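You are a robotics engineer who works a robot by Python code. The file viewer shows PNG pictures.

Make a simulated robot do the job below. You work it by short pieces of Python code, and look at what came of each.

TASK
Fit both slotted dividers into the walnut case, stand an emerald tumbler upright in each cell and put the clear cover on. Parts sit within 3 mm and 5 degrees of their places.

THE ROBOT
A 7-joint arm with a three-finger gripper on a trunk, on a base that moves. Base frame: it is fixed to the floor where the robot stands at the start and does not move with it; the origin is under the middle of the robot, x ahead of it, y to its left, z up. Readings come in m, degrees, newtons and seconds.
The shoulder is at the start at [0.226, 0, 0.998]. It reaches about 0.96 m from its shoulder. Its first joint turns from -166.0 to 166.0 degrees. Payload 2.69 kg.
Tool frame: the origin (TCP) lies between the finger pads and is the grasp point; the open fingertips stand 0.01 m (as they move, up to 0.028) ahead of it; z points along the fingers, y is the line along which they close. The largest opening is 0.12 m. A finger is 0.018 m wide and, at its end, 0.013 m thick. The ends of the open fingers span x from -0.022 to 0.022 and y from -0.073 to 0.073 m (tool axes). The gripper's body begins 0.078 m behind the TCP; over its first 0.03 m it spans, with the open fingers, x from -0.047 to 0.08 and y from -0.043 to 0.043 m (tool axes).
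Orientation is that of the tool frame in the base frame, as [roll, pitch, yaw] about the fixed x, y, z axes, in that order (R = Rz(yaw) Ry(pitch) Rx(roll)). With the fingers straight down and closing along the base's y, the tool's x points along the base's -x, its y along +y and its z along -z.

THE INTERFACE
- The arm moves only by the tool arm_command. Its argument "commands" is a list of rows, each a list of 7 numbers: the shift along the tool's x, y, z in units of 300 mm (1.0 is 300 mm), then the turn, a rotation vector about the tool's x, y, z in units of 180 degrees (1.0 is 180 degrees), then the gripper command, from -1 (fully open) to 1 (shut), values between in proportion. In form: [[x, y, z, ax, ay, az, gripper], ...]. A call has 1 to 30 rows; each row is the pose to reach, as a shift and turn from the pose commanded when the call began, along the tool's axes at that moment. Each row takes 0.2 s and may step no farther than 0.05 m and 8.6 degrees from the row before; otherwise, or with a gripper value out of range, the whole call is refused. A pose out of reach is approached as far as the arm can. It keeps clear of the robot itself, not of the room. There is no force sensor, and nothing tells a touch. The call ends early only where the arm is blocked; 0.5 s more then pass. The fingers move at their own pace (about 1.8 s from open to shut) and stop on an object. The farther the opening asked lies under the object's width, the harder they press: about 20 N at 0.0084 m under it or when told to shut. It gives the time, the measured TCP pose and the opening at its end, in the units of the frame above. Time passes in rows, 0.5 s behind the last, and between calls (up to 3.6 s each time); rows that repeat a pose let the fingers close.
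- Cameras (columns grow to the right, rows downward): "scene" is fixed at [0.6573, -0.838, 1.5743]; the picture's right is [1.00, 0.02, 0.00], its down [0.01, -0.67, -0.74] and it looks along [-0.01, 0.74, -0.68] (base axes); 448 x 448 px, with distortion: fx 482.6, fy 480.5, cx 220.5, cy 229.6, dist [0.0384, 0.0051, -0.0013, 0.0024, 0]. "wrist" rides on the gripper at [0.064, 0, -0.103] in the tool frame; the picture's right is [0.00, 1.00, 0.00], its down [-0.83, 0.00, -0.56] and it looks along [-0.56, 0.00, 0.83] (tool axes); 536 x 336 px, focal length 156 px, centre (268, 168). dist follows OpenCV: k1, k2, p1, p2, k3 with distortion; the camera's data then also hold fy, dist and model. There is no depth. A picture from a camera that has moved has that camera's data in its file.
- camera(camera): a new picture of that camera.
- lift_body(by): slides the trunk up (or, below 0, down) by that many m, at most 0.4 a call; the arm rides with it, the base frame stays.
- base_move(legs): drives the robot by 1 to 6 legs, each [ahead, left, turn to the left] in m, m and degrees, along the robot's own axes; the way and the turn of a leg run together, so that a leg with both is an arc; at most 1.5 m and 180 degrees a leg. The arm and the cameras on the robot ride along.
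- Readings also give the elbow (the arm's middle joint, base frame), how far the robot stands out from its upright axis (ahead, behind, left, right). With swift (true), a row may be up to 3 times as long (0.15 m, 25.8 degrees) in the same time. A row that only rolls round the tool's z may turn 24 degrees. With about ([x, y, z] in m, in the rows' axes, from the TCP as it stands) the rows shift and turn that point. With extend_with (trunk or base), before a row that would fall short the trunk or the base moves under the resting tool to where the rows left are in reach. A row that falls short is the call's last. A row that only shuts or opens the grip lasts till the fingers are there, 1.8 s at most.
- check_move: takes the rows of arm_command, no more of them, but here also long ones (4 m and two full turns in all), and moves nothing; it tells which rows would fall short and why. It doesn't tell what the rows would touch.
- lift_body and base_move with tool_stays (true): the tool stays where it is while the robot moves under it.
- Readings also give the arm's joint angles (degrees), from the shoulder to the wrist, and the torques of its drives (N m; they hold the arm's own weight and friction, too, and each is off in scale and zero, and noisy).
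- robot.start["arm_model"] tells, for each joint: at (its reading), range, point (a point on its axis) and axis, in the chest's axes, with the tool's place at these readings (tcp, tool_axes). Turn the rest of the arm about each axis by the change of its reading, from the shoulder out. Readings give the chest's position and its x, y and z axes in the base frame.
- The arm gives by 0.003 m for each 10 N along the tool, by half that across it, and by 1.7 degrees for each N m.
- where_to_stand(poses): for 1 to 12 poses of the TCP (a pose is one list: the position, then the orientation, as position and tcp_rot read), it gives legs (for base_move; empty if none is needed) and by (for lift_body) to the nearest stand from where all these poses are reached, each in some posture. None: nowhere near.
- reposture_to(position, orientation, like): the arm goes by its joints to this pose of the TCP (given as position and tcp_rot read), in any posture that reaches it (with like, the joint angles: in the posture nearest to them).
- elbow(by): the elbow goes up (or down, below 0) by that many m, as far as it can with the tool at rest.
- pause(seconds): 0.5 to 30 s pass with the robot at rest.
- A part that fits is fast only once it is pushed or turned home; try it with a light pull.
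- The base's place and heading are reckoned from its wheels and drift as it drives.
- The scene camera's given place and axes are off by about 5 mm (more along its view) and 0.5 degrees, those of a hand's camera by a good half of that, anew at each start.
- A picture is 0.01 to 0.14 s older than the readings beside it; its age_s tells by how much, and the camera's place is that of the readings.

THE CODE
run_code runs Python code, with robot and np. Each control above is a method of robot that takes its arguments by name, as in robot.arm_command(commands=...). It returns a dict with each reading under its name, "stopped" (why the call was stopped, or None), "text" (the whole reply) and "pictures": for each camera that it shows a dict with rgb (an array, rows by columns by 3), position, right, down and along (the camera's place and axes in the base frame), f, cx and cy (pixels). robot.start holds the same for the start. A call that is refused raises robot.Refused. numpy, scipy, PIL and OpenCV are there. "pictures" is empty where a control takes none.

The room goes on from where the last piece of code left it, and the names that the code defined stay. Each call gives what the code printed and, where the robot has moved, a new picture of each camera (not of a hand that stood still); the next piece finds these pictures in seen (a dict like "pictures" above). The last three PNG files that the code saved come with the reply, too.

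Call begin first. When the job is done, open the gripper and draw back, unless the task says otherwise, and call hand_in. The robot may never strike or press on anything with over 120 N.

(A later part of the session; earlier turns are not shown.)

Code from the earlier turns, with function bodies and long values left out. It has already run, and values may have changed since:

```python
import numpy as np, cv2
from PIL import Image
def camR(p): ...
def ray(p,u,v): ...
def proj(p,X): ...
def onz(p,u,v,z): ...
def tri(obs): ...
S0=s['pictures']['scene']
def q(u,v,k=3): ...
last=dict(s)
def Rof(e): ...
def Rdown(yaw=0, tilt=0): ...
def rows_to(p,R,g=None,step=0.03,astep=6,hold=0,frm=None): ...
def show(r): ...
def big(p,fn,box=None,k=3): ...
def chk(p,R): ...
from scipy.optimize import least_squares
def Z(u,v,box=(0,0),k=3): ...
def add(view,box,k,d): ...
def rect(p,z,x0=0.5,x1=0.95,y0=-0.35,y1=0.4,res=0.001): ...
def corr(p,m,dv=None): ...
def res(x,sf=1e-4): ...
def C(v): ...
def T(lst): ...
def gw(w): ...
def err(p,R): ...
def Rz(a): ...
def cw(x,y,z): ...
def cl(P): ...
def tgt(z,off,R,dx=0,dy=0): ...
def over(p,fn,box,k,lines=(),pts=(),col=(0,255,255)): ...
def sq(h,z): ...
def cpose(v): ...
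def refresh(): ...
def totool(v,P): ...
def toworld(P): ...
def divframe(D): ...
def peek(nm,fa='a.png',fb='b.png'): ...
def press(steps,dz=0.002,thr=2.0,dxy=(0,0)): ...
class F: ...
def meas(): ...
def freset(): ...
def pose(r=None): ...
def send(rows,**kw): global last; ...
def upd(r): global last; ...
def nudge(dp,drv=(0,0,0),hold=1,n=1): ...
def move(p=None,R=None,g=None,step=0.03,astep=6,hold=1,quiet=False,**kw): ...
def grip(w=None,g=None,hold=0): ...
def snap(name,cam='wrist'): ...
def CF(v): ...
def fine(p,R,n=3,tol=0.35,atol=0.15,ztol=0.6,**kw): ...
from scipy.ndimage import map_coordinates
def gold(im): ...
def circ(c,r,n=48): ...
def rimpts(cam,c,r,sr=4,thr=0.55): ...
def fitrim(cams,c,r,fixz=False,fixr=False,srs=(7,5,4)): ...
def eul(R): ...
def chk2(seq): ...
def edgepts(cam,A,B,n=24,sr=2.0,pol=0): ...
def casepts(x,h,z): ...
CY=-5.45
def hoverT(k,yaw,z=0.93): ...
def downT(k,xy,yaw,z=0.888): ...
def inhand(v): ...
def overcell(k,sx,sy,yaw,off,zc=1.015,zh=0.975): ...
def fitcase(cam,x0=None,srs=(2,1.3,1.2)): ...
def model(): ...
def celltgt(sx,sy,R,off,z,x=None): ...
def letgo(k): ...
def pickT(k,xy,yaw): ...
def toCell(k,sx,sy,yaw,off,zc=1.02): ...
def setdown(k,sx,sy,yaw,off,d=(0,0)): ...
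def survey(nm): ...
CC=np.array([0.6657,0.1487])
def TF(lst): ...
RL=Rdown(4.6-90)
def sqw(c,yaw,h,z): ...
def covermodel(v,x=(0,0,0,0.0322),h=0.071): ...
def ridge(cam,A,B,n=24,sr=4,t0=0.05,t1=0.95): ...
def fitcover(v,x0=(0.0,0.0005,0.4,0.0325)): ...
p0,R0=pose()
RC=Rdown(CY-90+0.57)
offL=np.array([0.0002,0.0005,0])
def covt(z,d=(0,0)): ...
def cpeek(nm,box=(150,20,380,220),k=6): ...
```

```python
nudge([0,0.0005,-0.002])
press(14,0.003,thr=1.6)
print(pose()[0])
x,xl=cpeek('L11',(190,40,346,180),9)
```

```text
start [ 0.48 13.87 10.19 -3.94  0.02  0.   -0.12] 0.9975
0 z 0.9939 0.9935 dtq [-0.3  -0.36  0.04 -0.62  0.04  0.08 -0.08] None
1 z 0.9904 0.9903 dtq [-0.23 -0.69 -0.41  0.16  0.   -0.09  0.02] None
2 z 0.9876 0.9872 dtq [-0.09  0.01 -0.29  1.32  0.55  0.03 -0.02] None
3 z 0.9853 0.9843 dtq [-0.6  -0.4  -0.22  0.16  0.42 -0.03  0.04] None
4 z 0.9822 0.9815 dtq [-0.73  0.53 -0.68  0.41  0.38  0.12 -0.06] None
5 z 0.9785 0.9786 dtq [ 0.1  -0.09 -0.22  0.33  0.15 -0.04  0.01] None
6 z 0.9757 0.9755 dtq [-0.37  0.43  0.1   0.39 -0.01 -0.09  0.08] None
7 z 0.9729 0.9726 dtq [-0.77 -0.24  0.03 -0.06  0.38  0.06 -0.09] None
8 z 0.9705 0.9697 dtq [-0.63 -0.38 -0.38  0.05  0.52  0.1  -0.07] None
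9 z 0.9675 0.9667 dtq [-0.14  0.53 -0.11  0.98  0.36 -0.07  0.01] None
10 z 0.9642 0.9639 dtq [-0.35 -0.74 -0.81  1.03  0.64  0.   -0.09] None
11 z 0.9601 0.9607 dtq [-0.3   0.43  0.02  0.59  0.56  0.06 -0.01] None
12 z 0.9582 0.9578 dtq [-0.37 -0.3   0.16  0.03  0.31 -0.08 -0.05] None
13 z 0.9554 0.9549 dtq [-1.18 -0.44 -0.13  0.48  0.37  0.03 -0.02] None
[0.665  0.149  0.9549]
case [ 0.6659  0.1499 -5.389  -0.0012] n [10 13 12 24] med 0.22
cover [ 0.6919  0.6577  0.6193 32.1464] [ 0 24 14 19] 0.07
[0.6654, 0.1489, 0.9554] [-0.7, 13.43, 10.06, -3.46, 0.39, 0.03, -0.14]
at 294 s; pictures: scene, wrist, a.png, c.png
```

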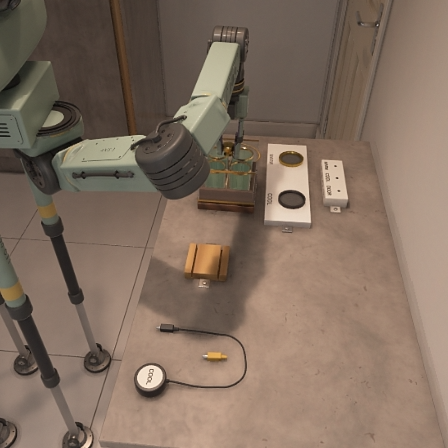

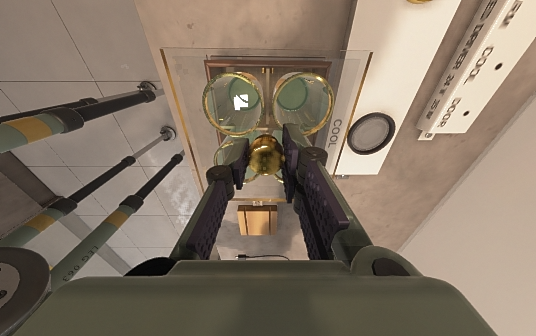

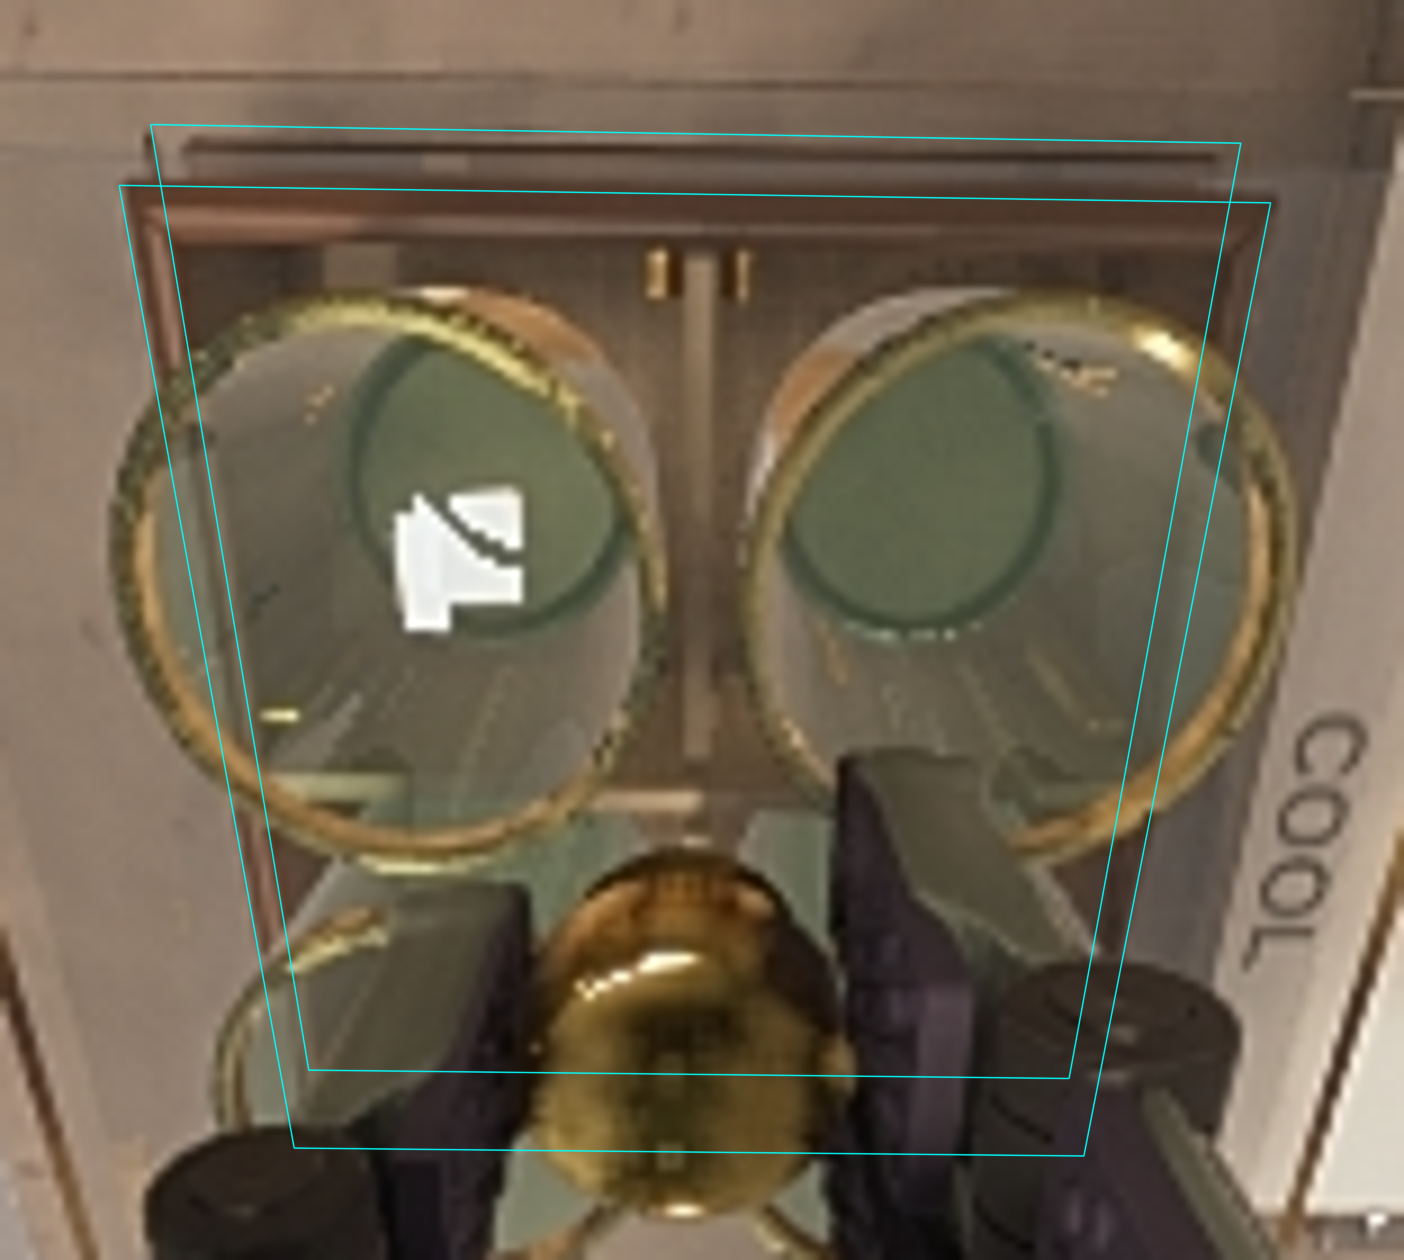

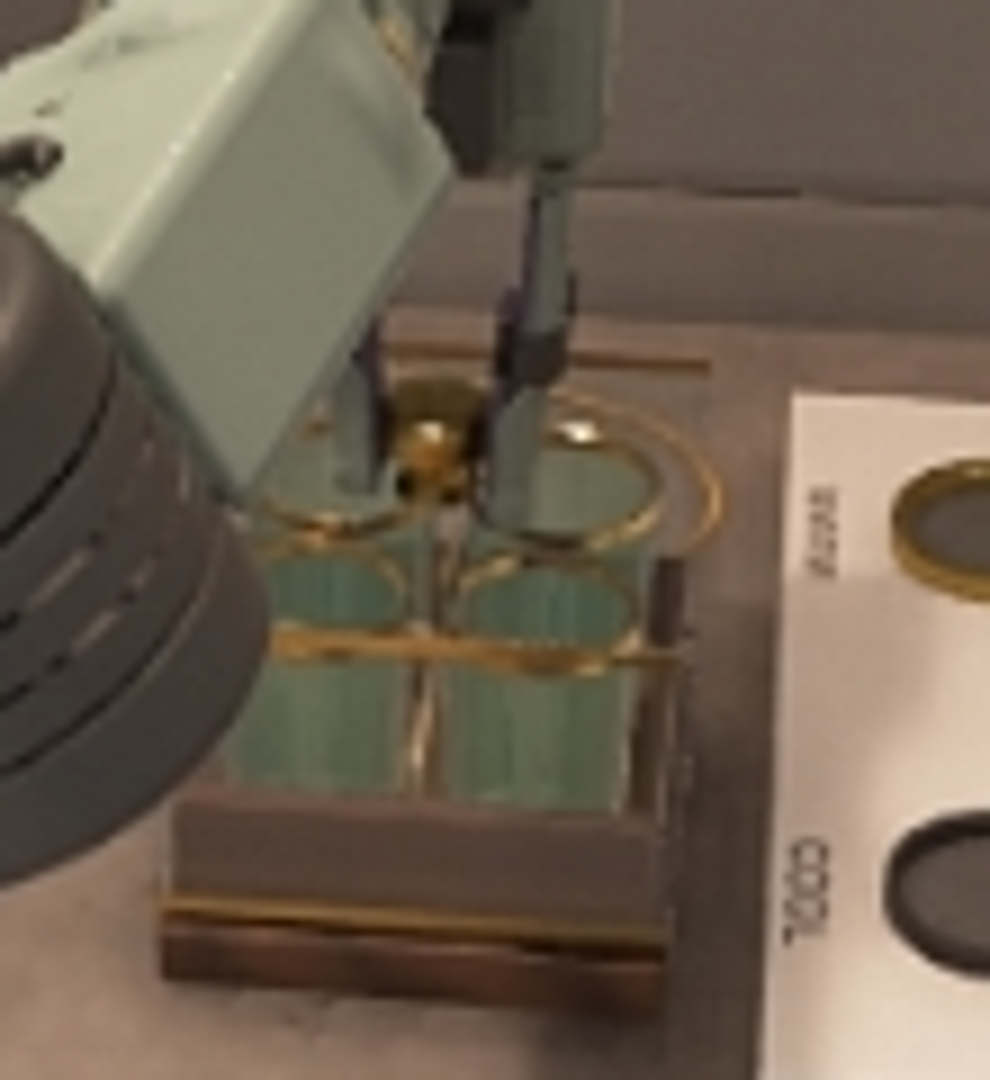

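```python
nudge([0.0005,0.0004,-0.002])
press(9,0.0013,thr=3.5)
print(pose()[0])
x,xl=cpeek('L12',(190,40,346,180),7)
```

```text
start [ 0.09 13.62 10.72 -3.14  0.23 -0.29 -0.09] 0.9515
0 z 0.9504 0.9512 dtq [-1.11 -0.09 -0.71 -0.5   0.48  0.29 -0.07] None
1 z 0.9487 0.9499 dtq [-0.39  0.06 -0.79 -0.11  0.3   0.29 -0.07] None
2 z 0.9487 0.9487 dtq [-0.16 -0.4  -0.7   0.34  0.53  0.4  -0.1 ] None
3 z 0.9486 0.9477 dtq [-0.88 -0.41 -1.14  0.47  0.25  0.32 -0.08] None
4 z 0.9485 0.9468 dtq [ 0.48 -1.63 -3.14  1.99  0.47  0.79 -0.09] None
5 z 0.9485 0.9462 dtq [ 0.37 -1.64 -3.75  1.73  0.53  0.92 -0.06] None
6 z 0.9484 0.9456 dtq [-0.36 -2.62 -5.02  1.93 -0.11  0.09 -0.08] None
contact
[0.6655 0.1495 0.9456]
case [ 0.6659  0.1502 -5.3278 -0.0026] n [10 10 11 24] med 0.31
cover [ 0.0635  0.6245  0.6955 32.3002] [ 0 23 14 19] 0.02
[0.6655, 0.1489, 0.9484] [-0.27, 11.0, 5.7, -1.21, 0.12, -0.2, -0.17]
at 298 s; pictures: scene, wrist, a.png, c.png
```

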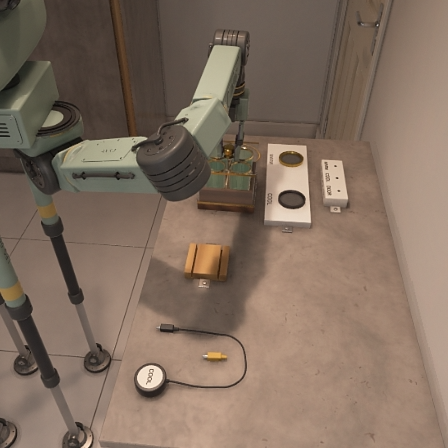

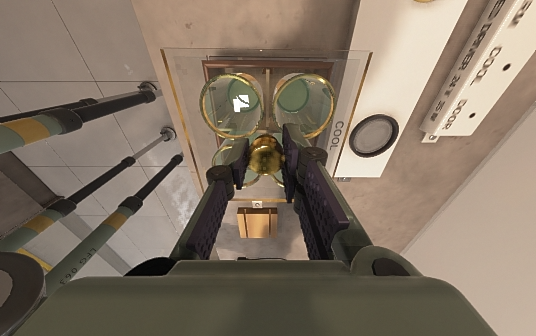

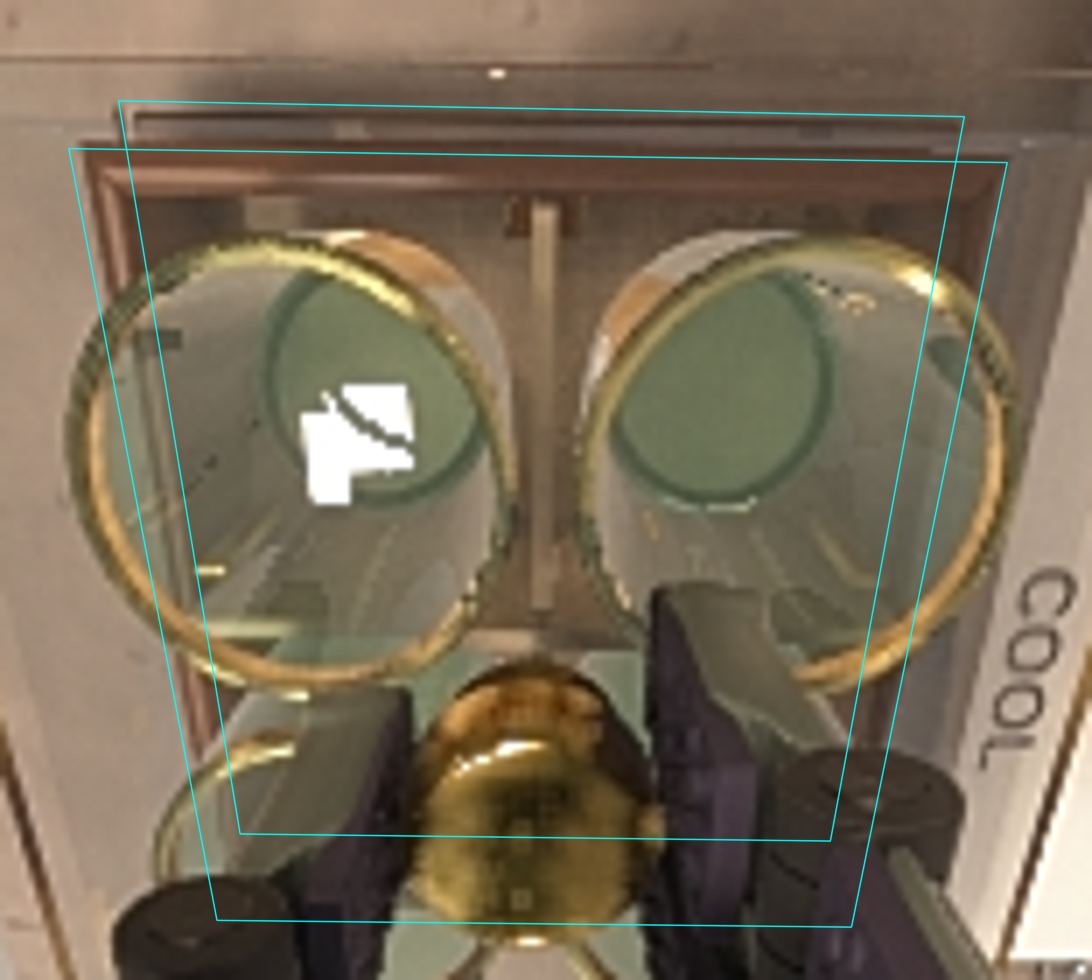

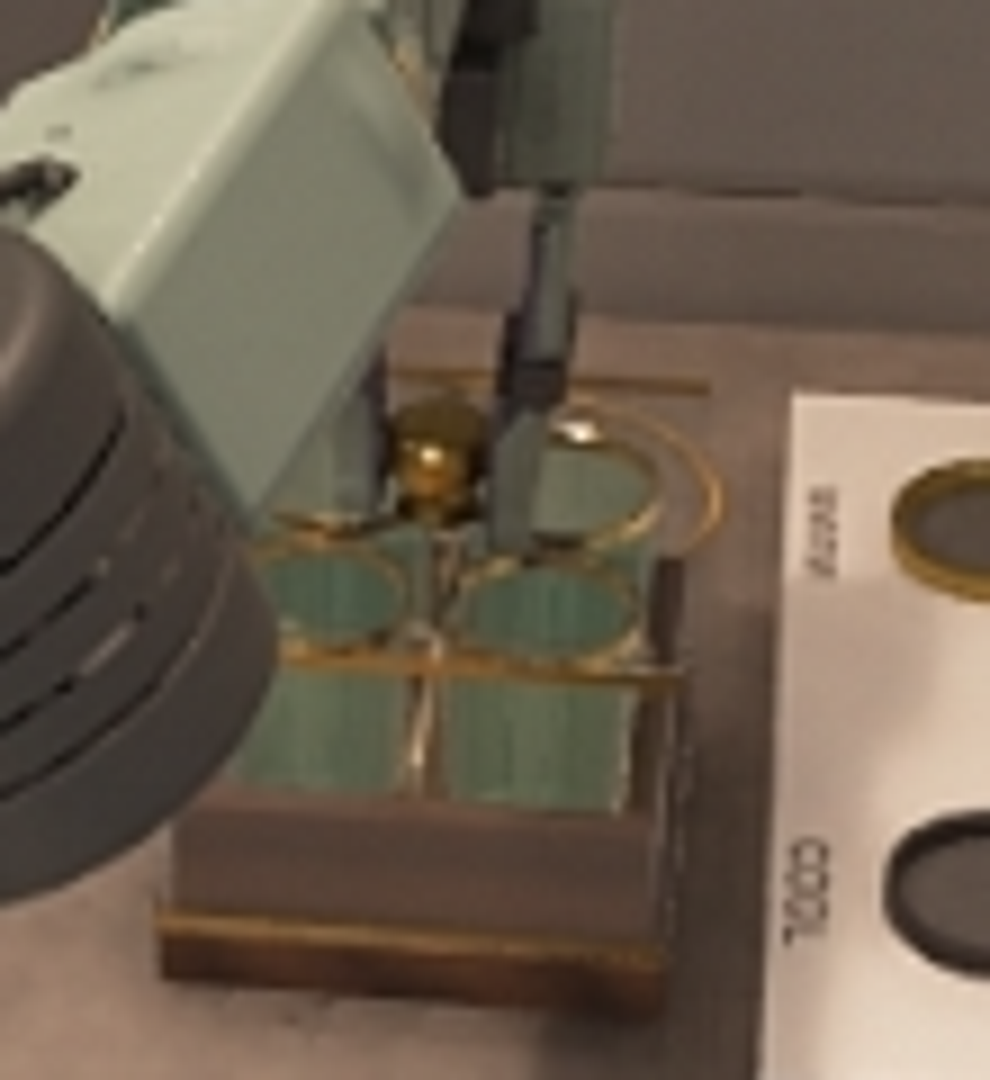

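```python
nudge([0,0,0.004]);grip(0.06,hold=2)
nudge([0,0,0.065],n=6);grip(0.12);freset()
fine(cw(0,-0.03,1.015),Rdown(CY-90));snap('F1');c,x,L=survey('F1');big(c,'a.png',(180,0,356,176),7)
fine(cw(-0.03,0.0,1.015),Rdown(CY-45));
fine([0.64,-0.02,1.0],Rdown(CY));p=snap('F2');big(p,'b.png',(290,40,470,200),7)
move([0.60,-0.2,1.05],Rdown(CY-40))
sc=snap('sF','scene');big(sc,'c.png',(180,125,280,225),11)
```

```text
grip 0.0602 [0.664, 0.1487, 0.9477] None
grip 0.1199 [0.6647, 0.1484, 1.0138] None
at [0.6628 0.1191 1.0146] err [ 0.  -0.2  0.4] [ 0.15 -0.1  -0.04] it 1 w 0.1199 None
case [ 0.6659  0.1495 -5.4651 -0.0001] n [19 20 17 24] med 0.19
   1 1 [31.3 30.6] 26.1 [9] 0.49
   1 -1 [ 29.4 -30.5] 25.9 [23] 0.57
   -1 -1 [-30.7 -30.3] 25.8 [18] 0.51
   -1 1 [-24.9  29. ] 30.8 [10] 0.36
at [0.6359 0.1515 1.0149] err [-0.1  0.   0.1] [ 0.01 -0.02  0.12] it 2 w 0.1199 None
at [ 0.64   -0.0199  0.9995] err [-0.  -0.1  0.5] [ 0.02  0.05 -0.03] it 1 w 0.1199 None
t 311.7 pos [0.6008, -0.1997, 1.0507] rot [-179.9, 0.1, 134.7] w 0.1199 stop None 
   q [96.4, 110.0, -55.7, 112.6, -56.3, 110.9, -105.8] tq [-0.55, 13.59, 7.92, -3.26, 0.02, -0.03, -0.15] elb [0.2969, -0.333, 1.1411]
at 312 s; pictures: scene, wrist, a.png, b.png, c.png
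```

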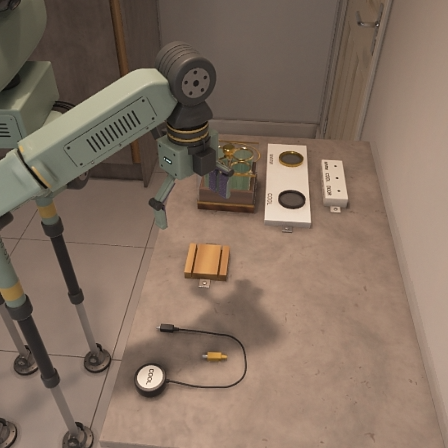

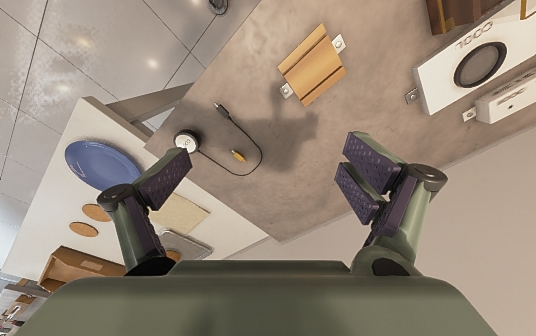

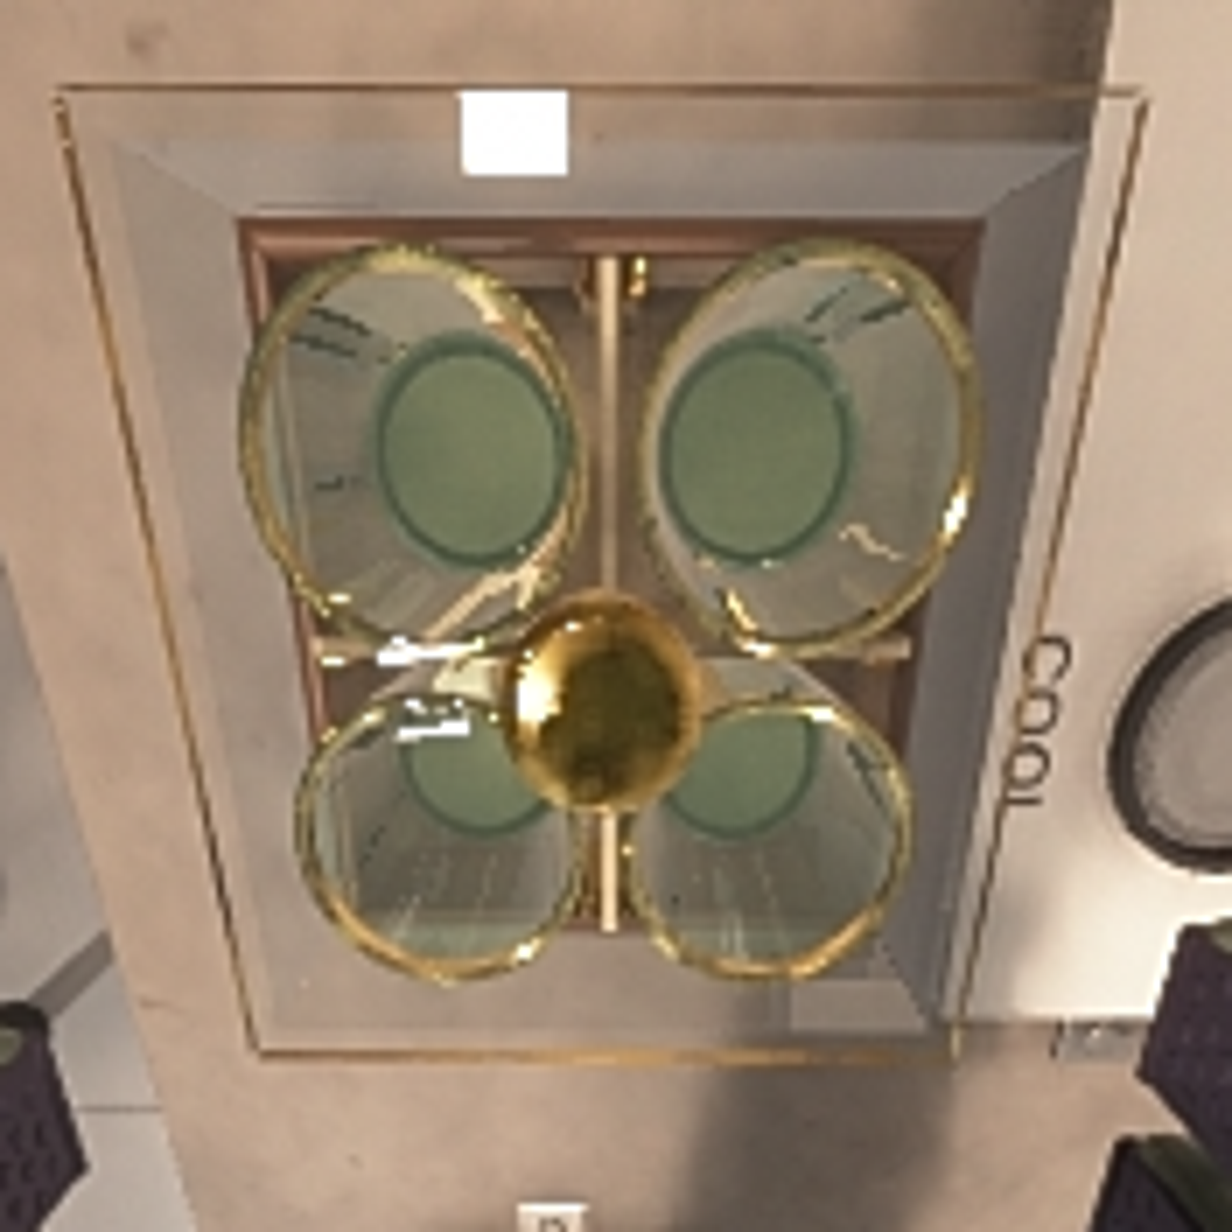

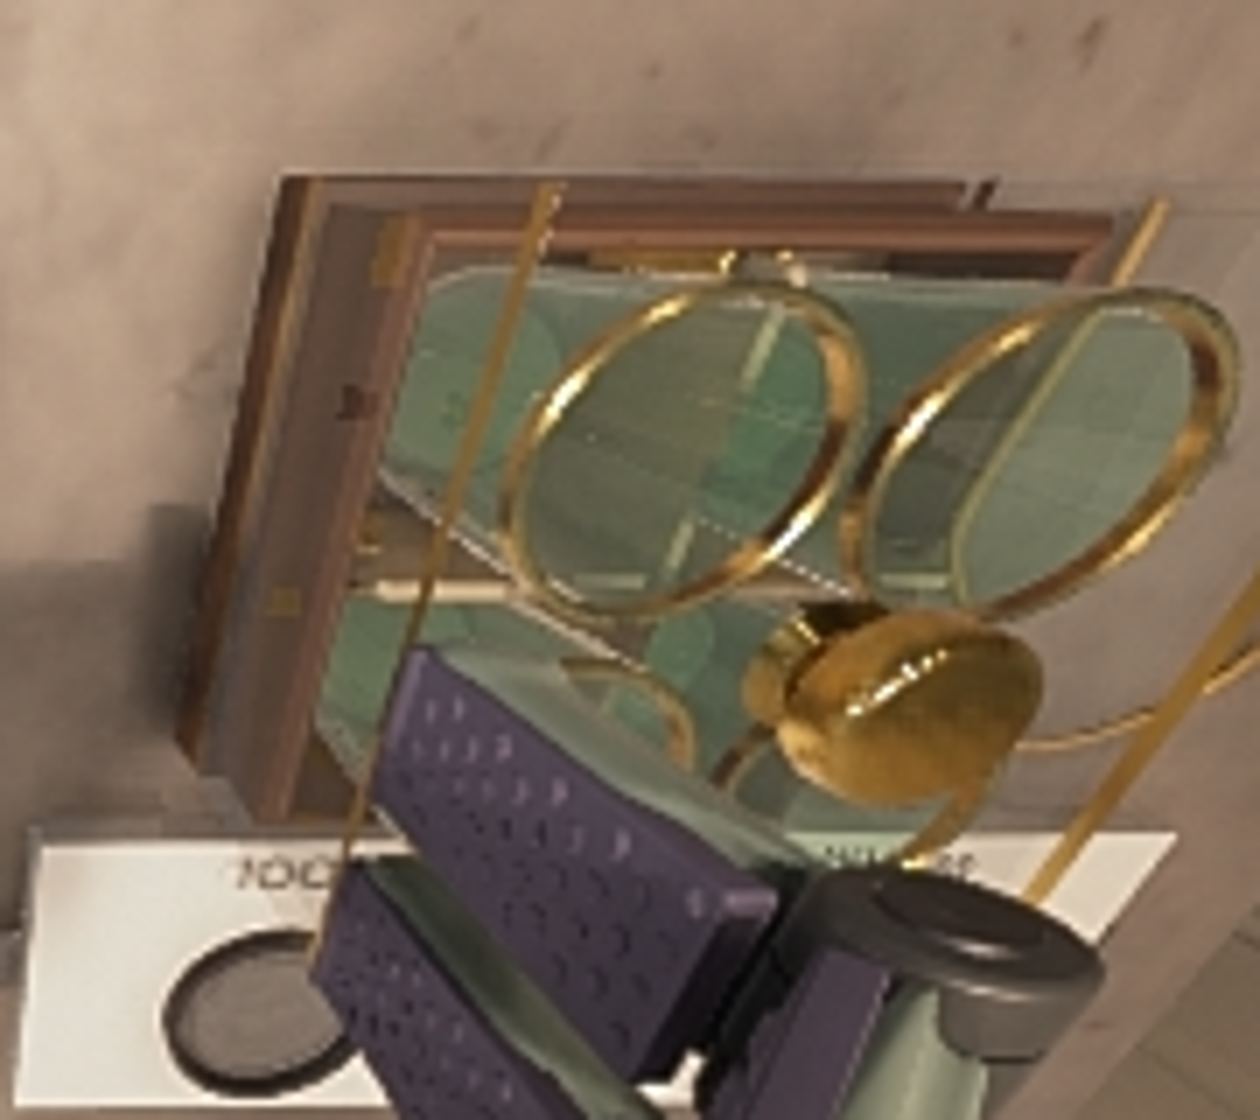

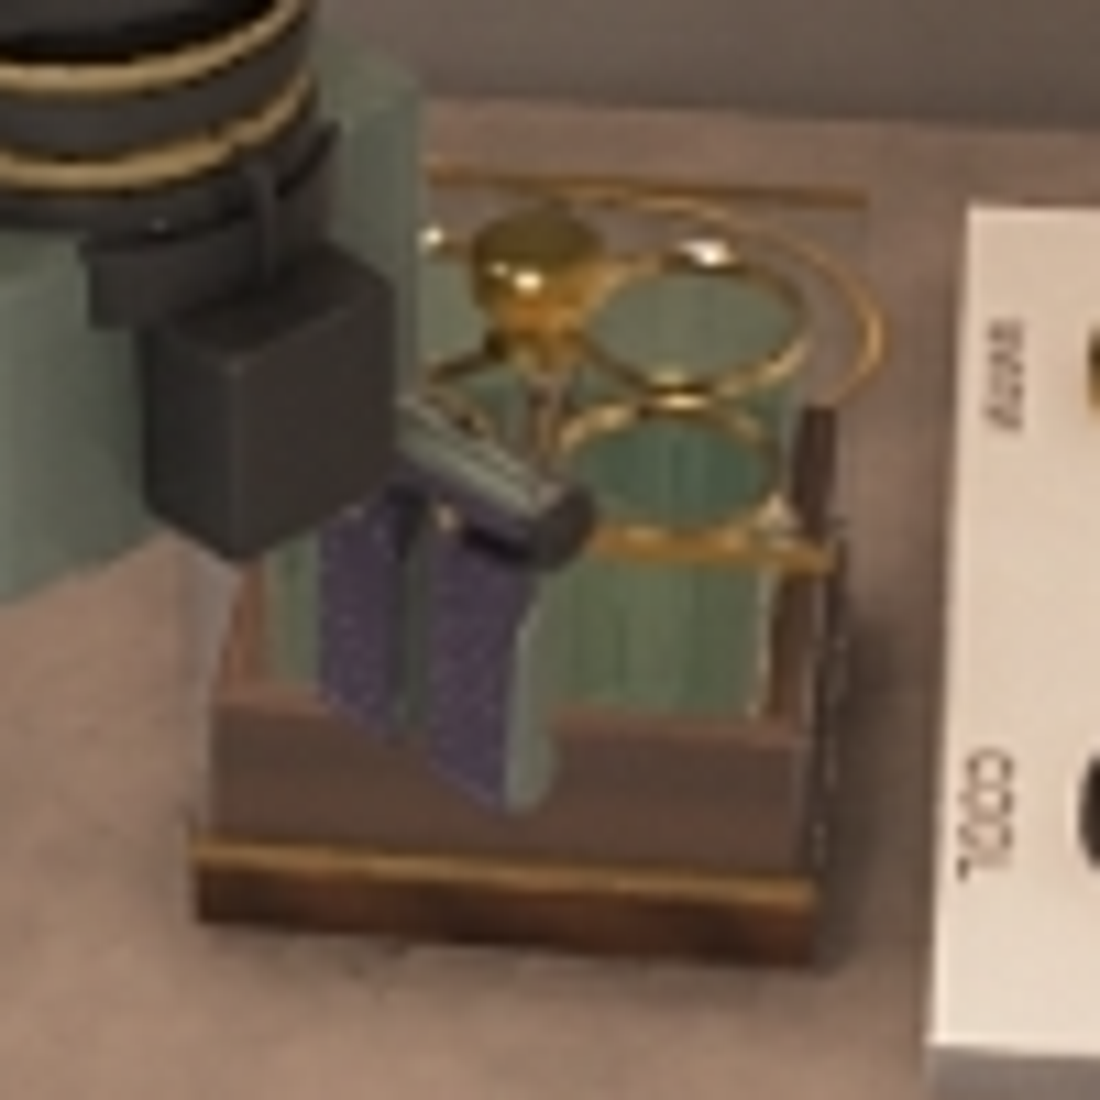

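```python
c=CF('F1');xc=fitcase(c)
def cw2(a,b,z): return np.array([*(xc[:2]+Rz(xc[2])[:2,:2]@[a,b]),z])
over(c,'a.png',(180,0,356,176),7,[circ(cw2(a*0.0305,b*0.0305,0.909),0.0257) for a in(1,-1) for b in(1,-1)]+[sqw(xc,xc[2],0.071,0.9155)])
Q=np.array([onz(c,*Z(u-.5,w-.5,(180,0),7),0.9155) for u,w in [(57,90),(1147,94),(955,1058),(254,1054)]])
print('cover corners in case frame',((Q[:,:2]-xc[:2])@Rz(xc[2])[:2,:2]*1000).round(1),((Q[:,:2].mean(0)-xc[:2])*1000).round(1))
move([0.56,-0.25,1.08],Rdown(CY-60));upd(robot.pause(seconds=2))
sc=snap('sF','scene')
Image.fromarray(np.hstack([S0['rgb'][110:,90:410],sc['rgb'][110:,90:410]])).resize((1600,845),Image.BICUBIC).save('b.png')
```

```text
case [ 0.6659  0.1495 -5.4651 -0.0001] n [19 20 17 24] med 0.19
cover corners in case frame [[-71.8  70.7]
 [ 71.4  70.9]
 [ 71.2 -71.3]
 [-72.  -71. ]] [-0.3 -0.1]
t 313.2 pos [0.5592, -0.2506, 1.0808] rot [-180.0, 0.0, 114.2] w 0.1199 stop None 
   q [105.5, 111.6, -53.2, 108.5, -54.7, 114.3, -96.1] tq [-0.49, 14.2, 7.33, -3.82, -0.02, -0.07, -0.11] elb [0.2472, -0.3198, 1.1482]
at 315 s; pictures: scene, wrist, a.png, b.png
```

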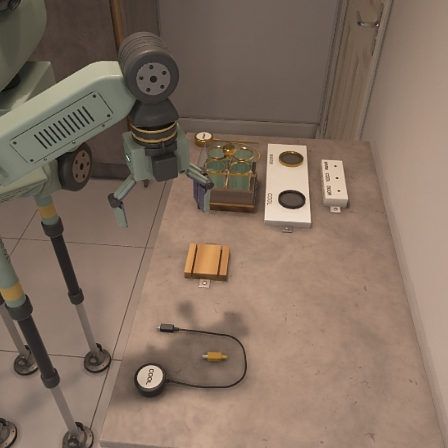

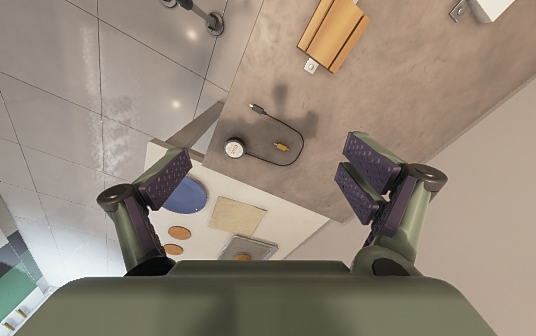

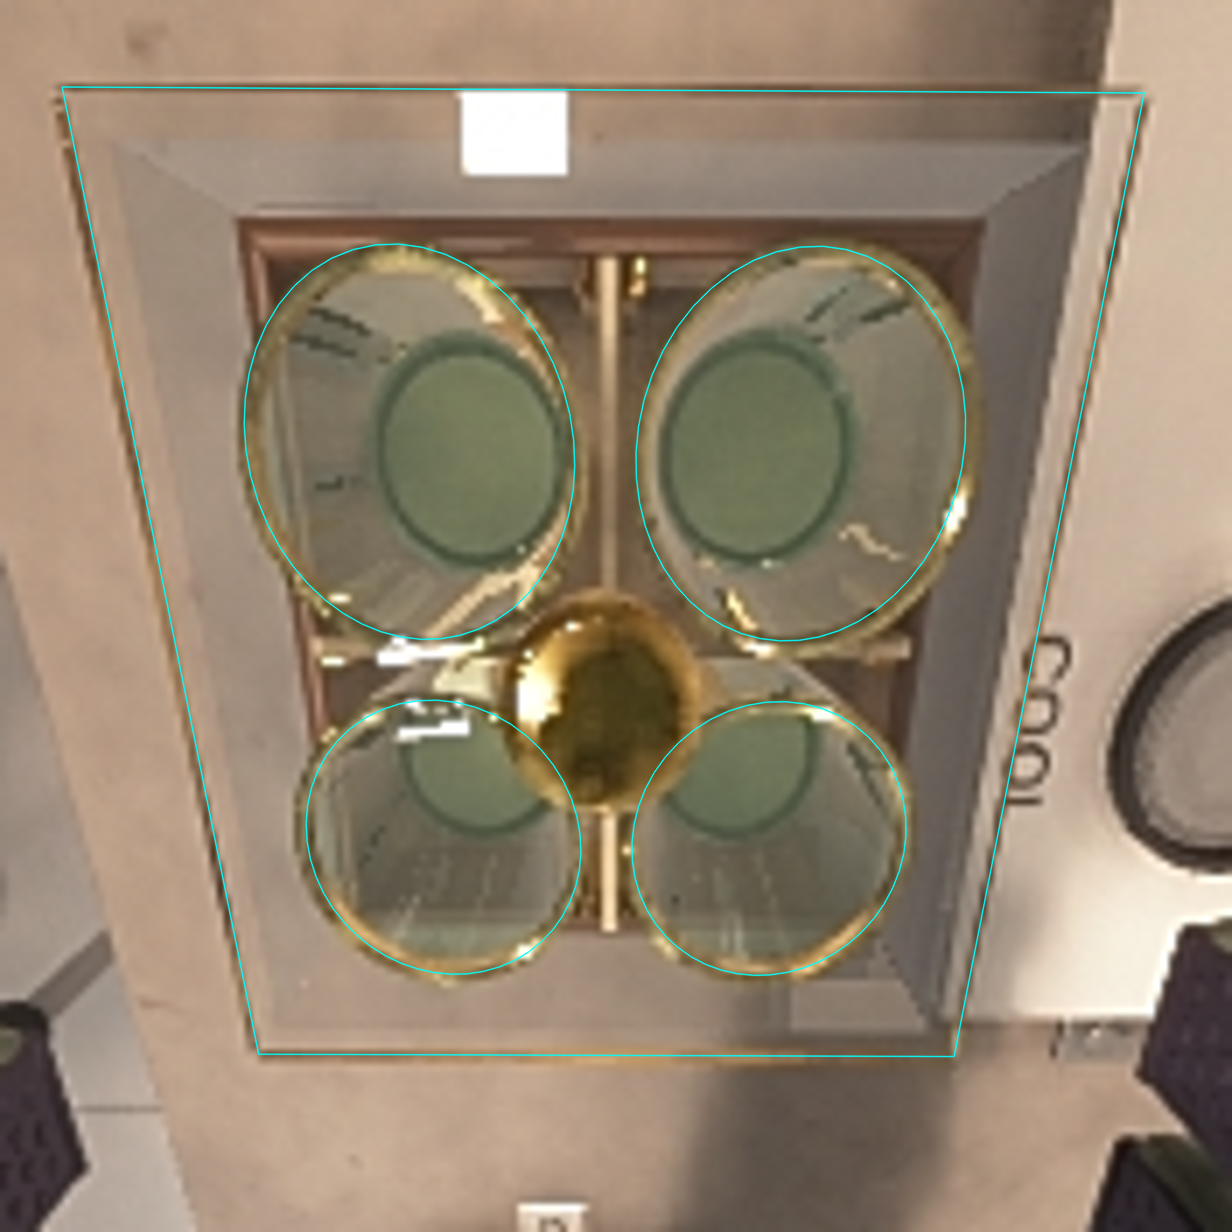

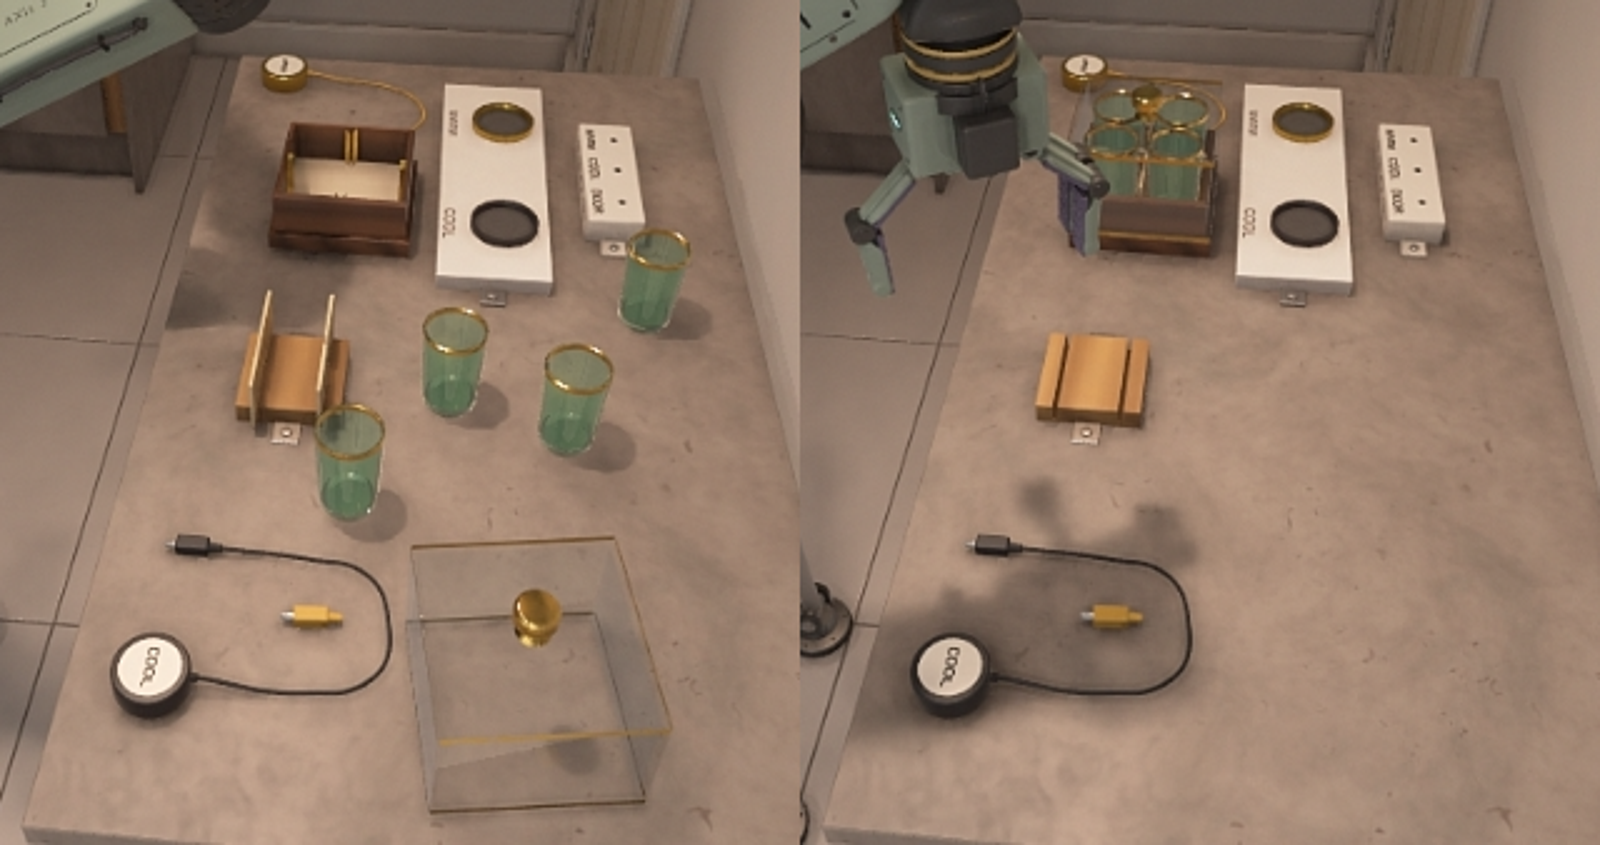

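Request:
hand_in()

```text
Handed in.
```

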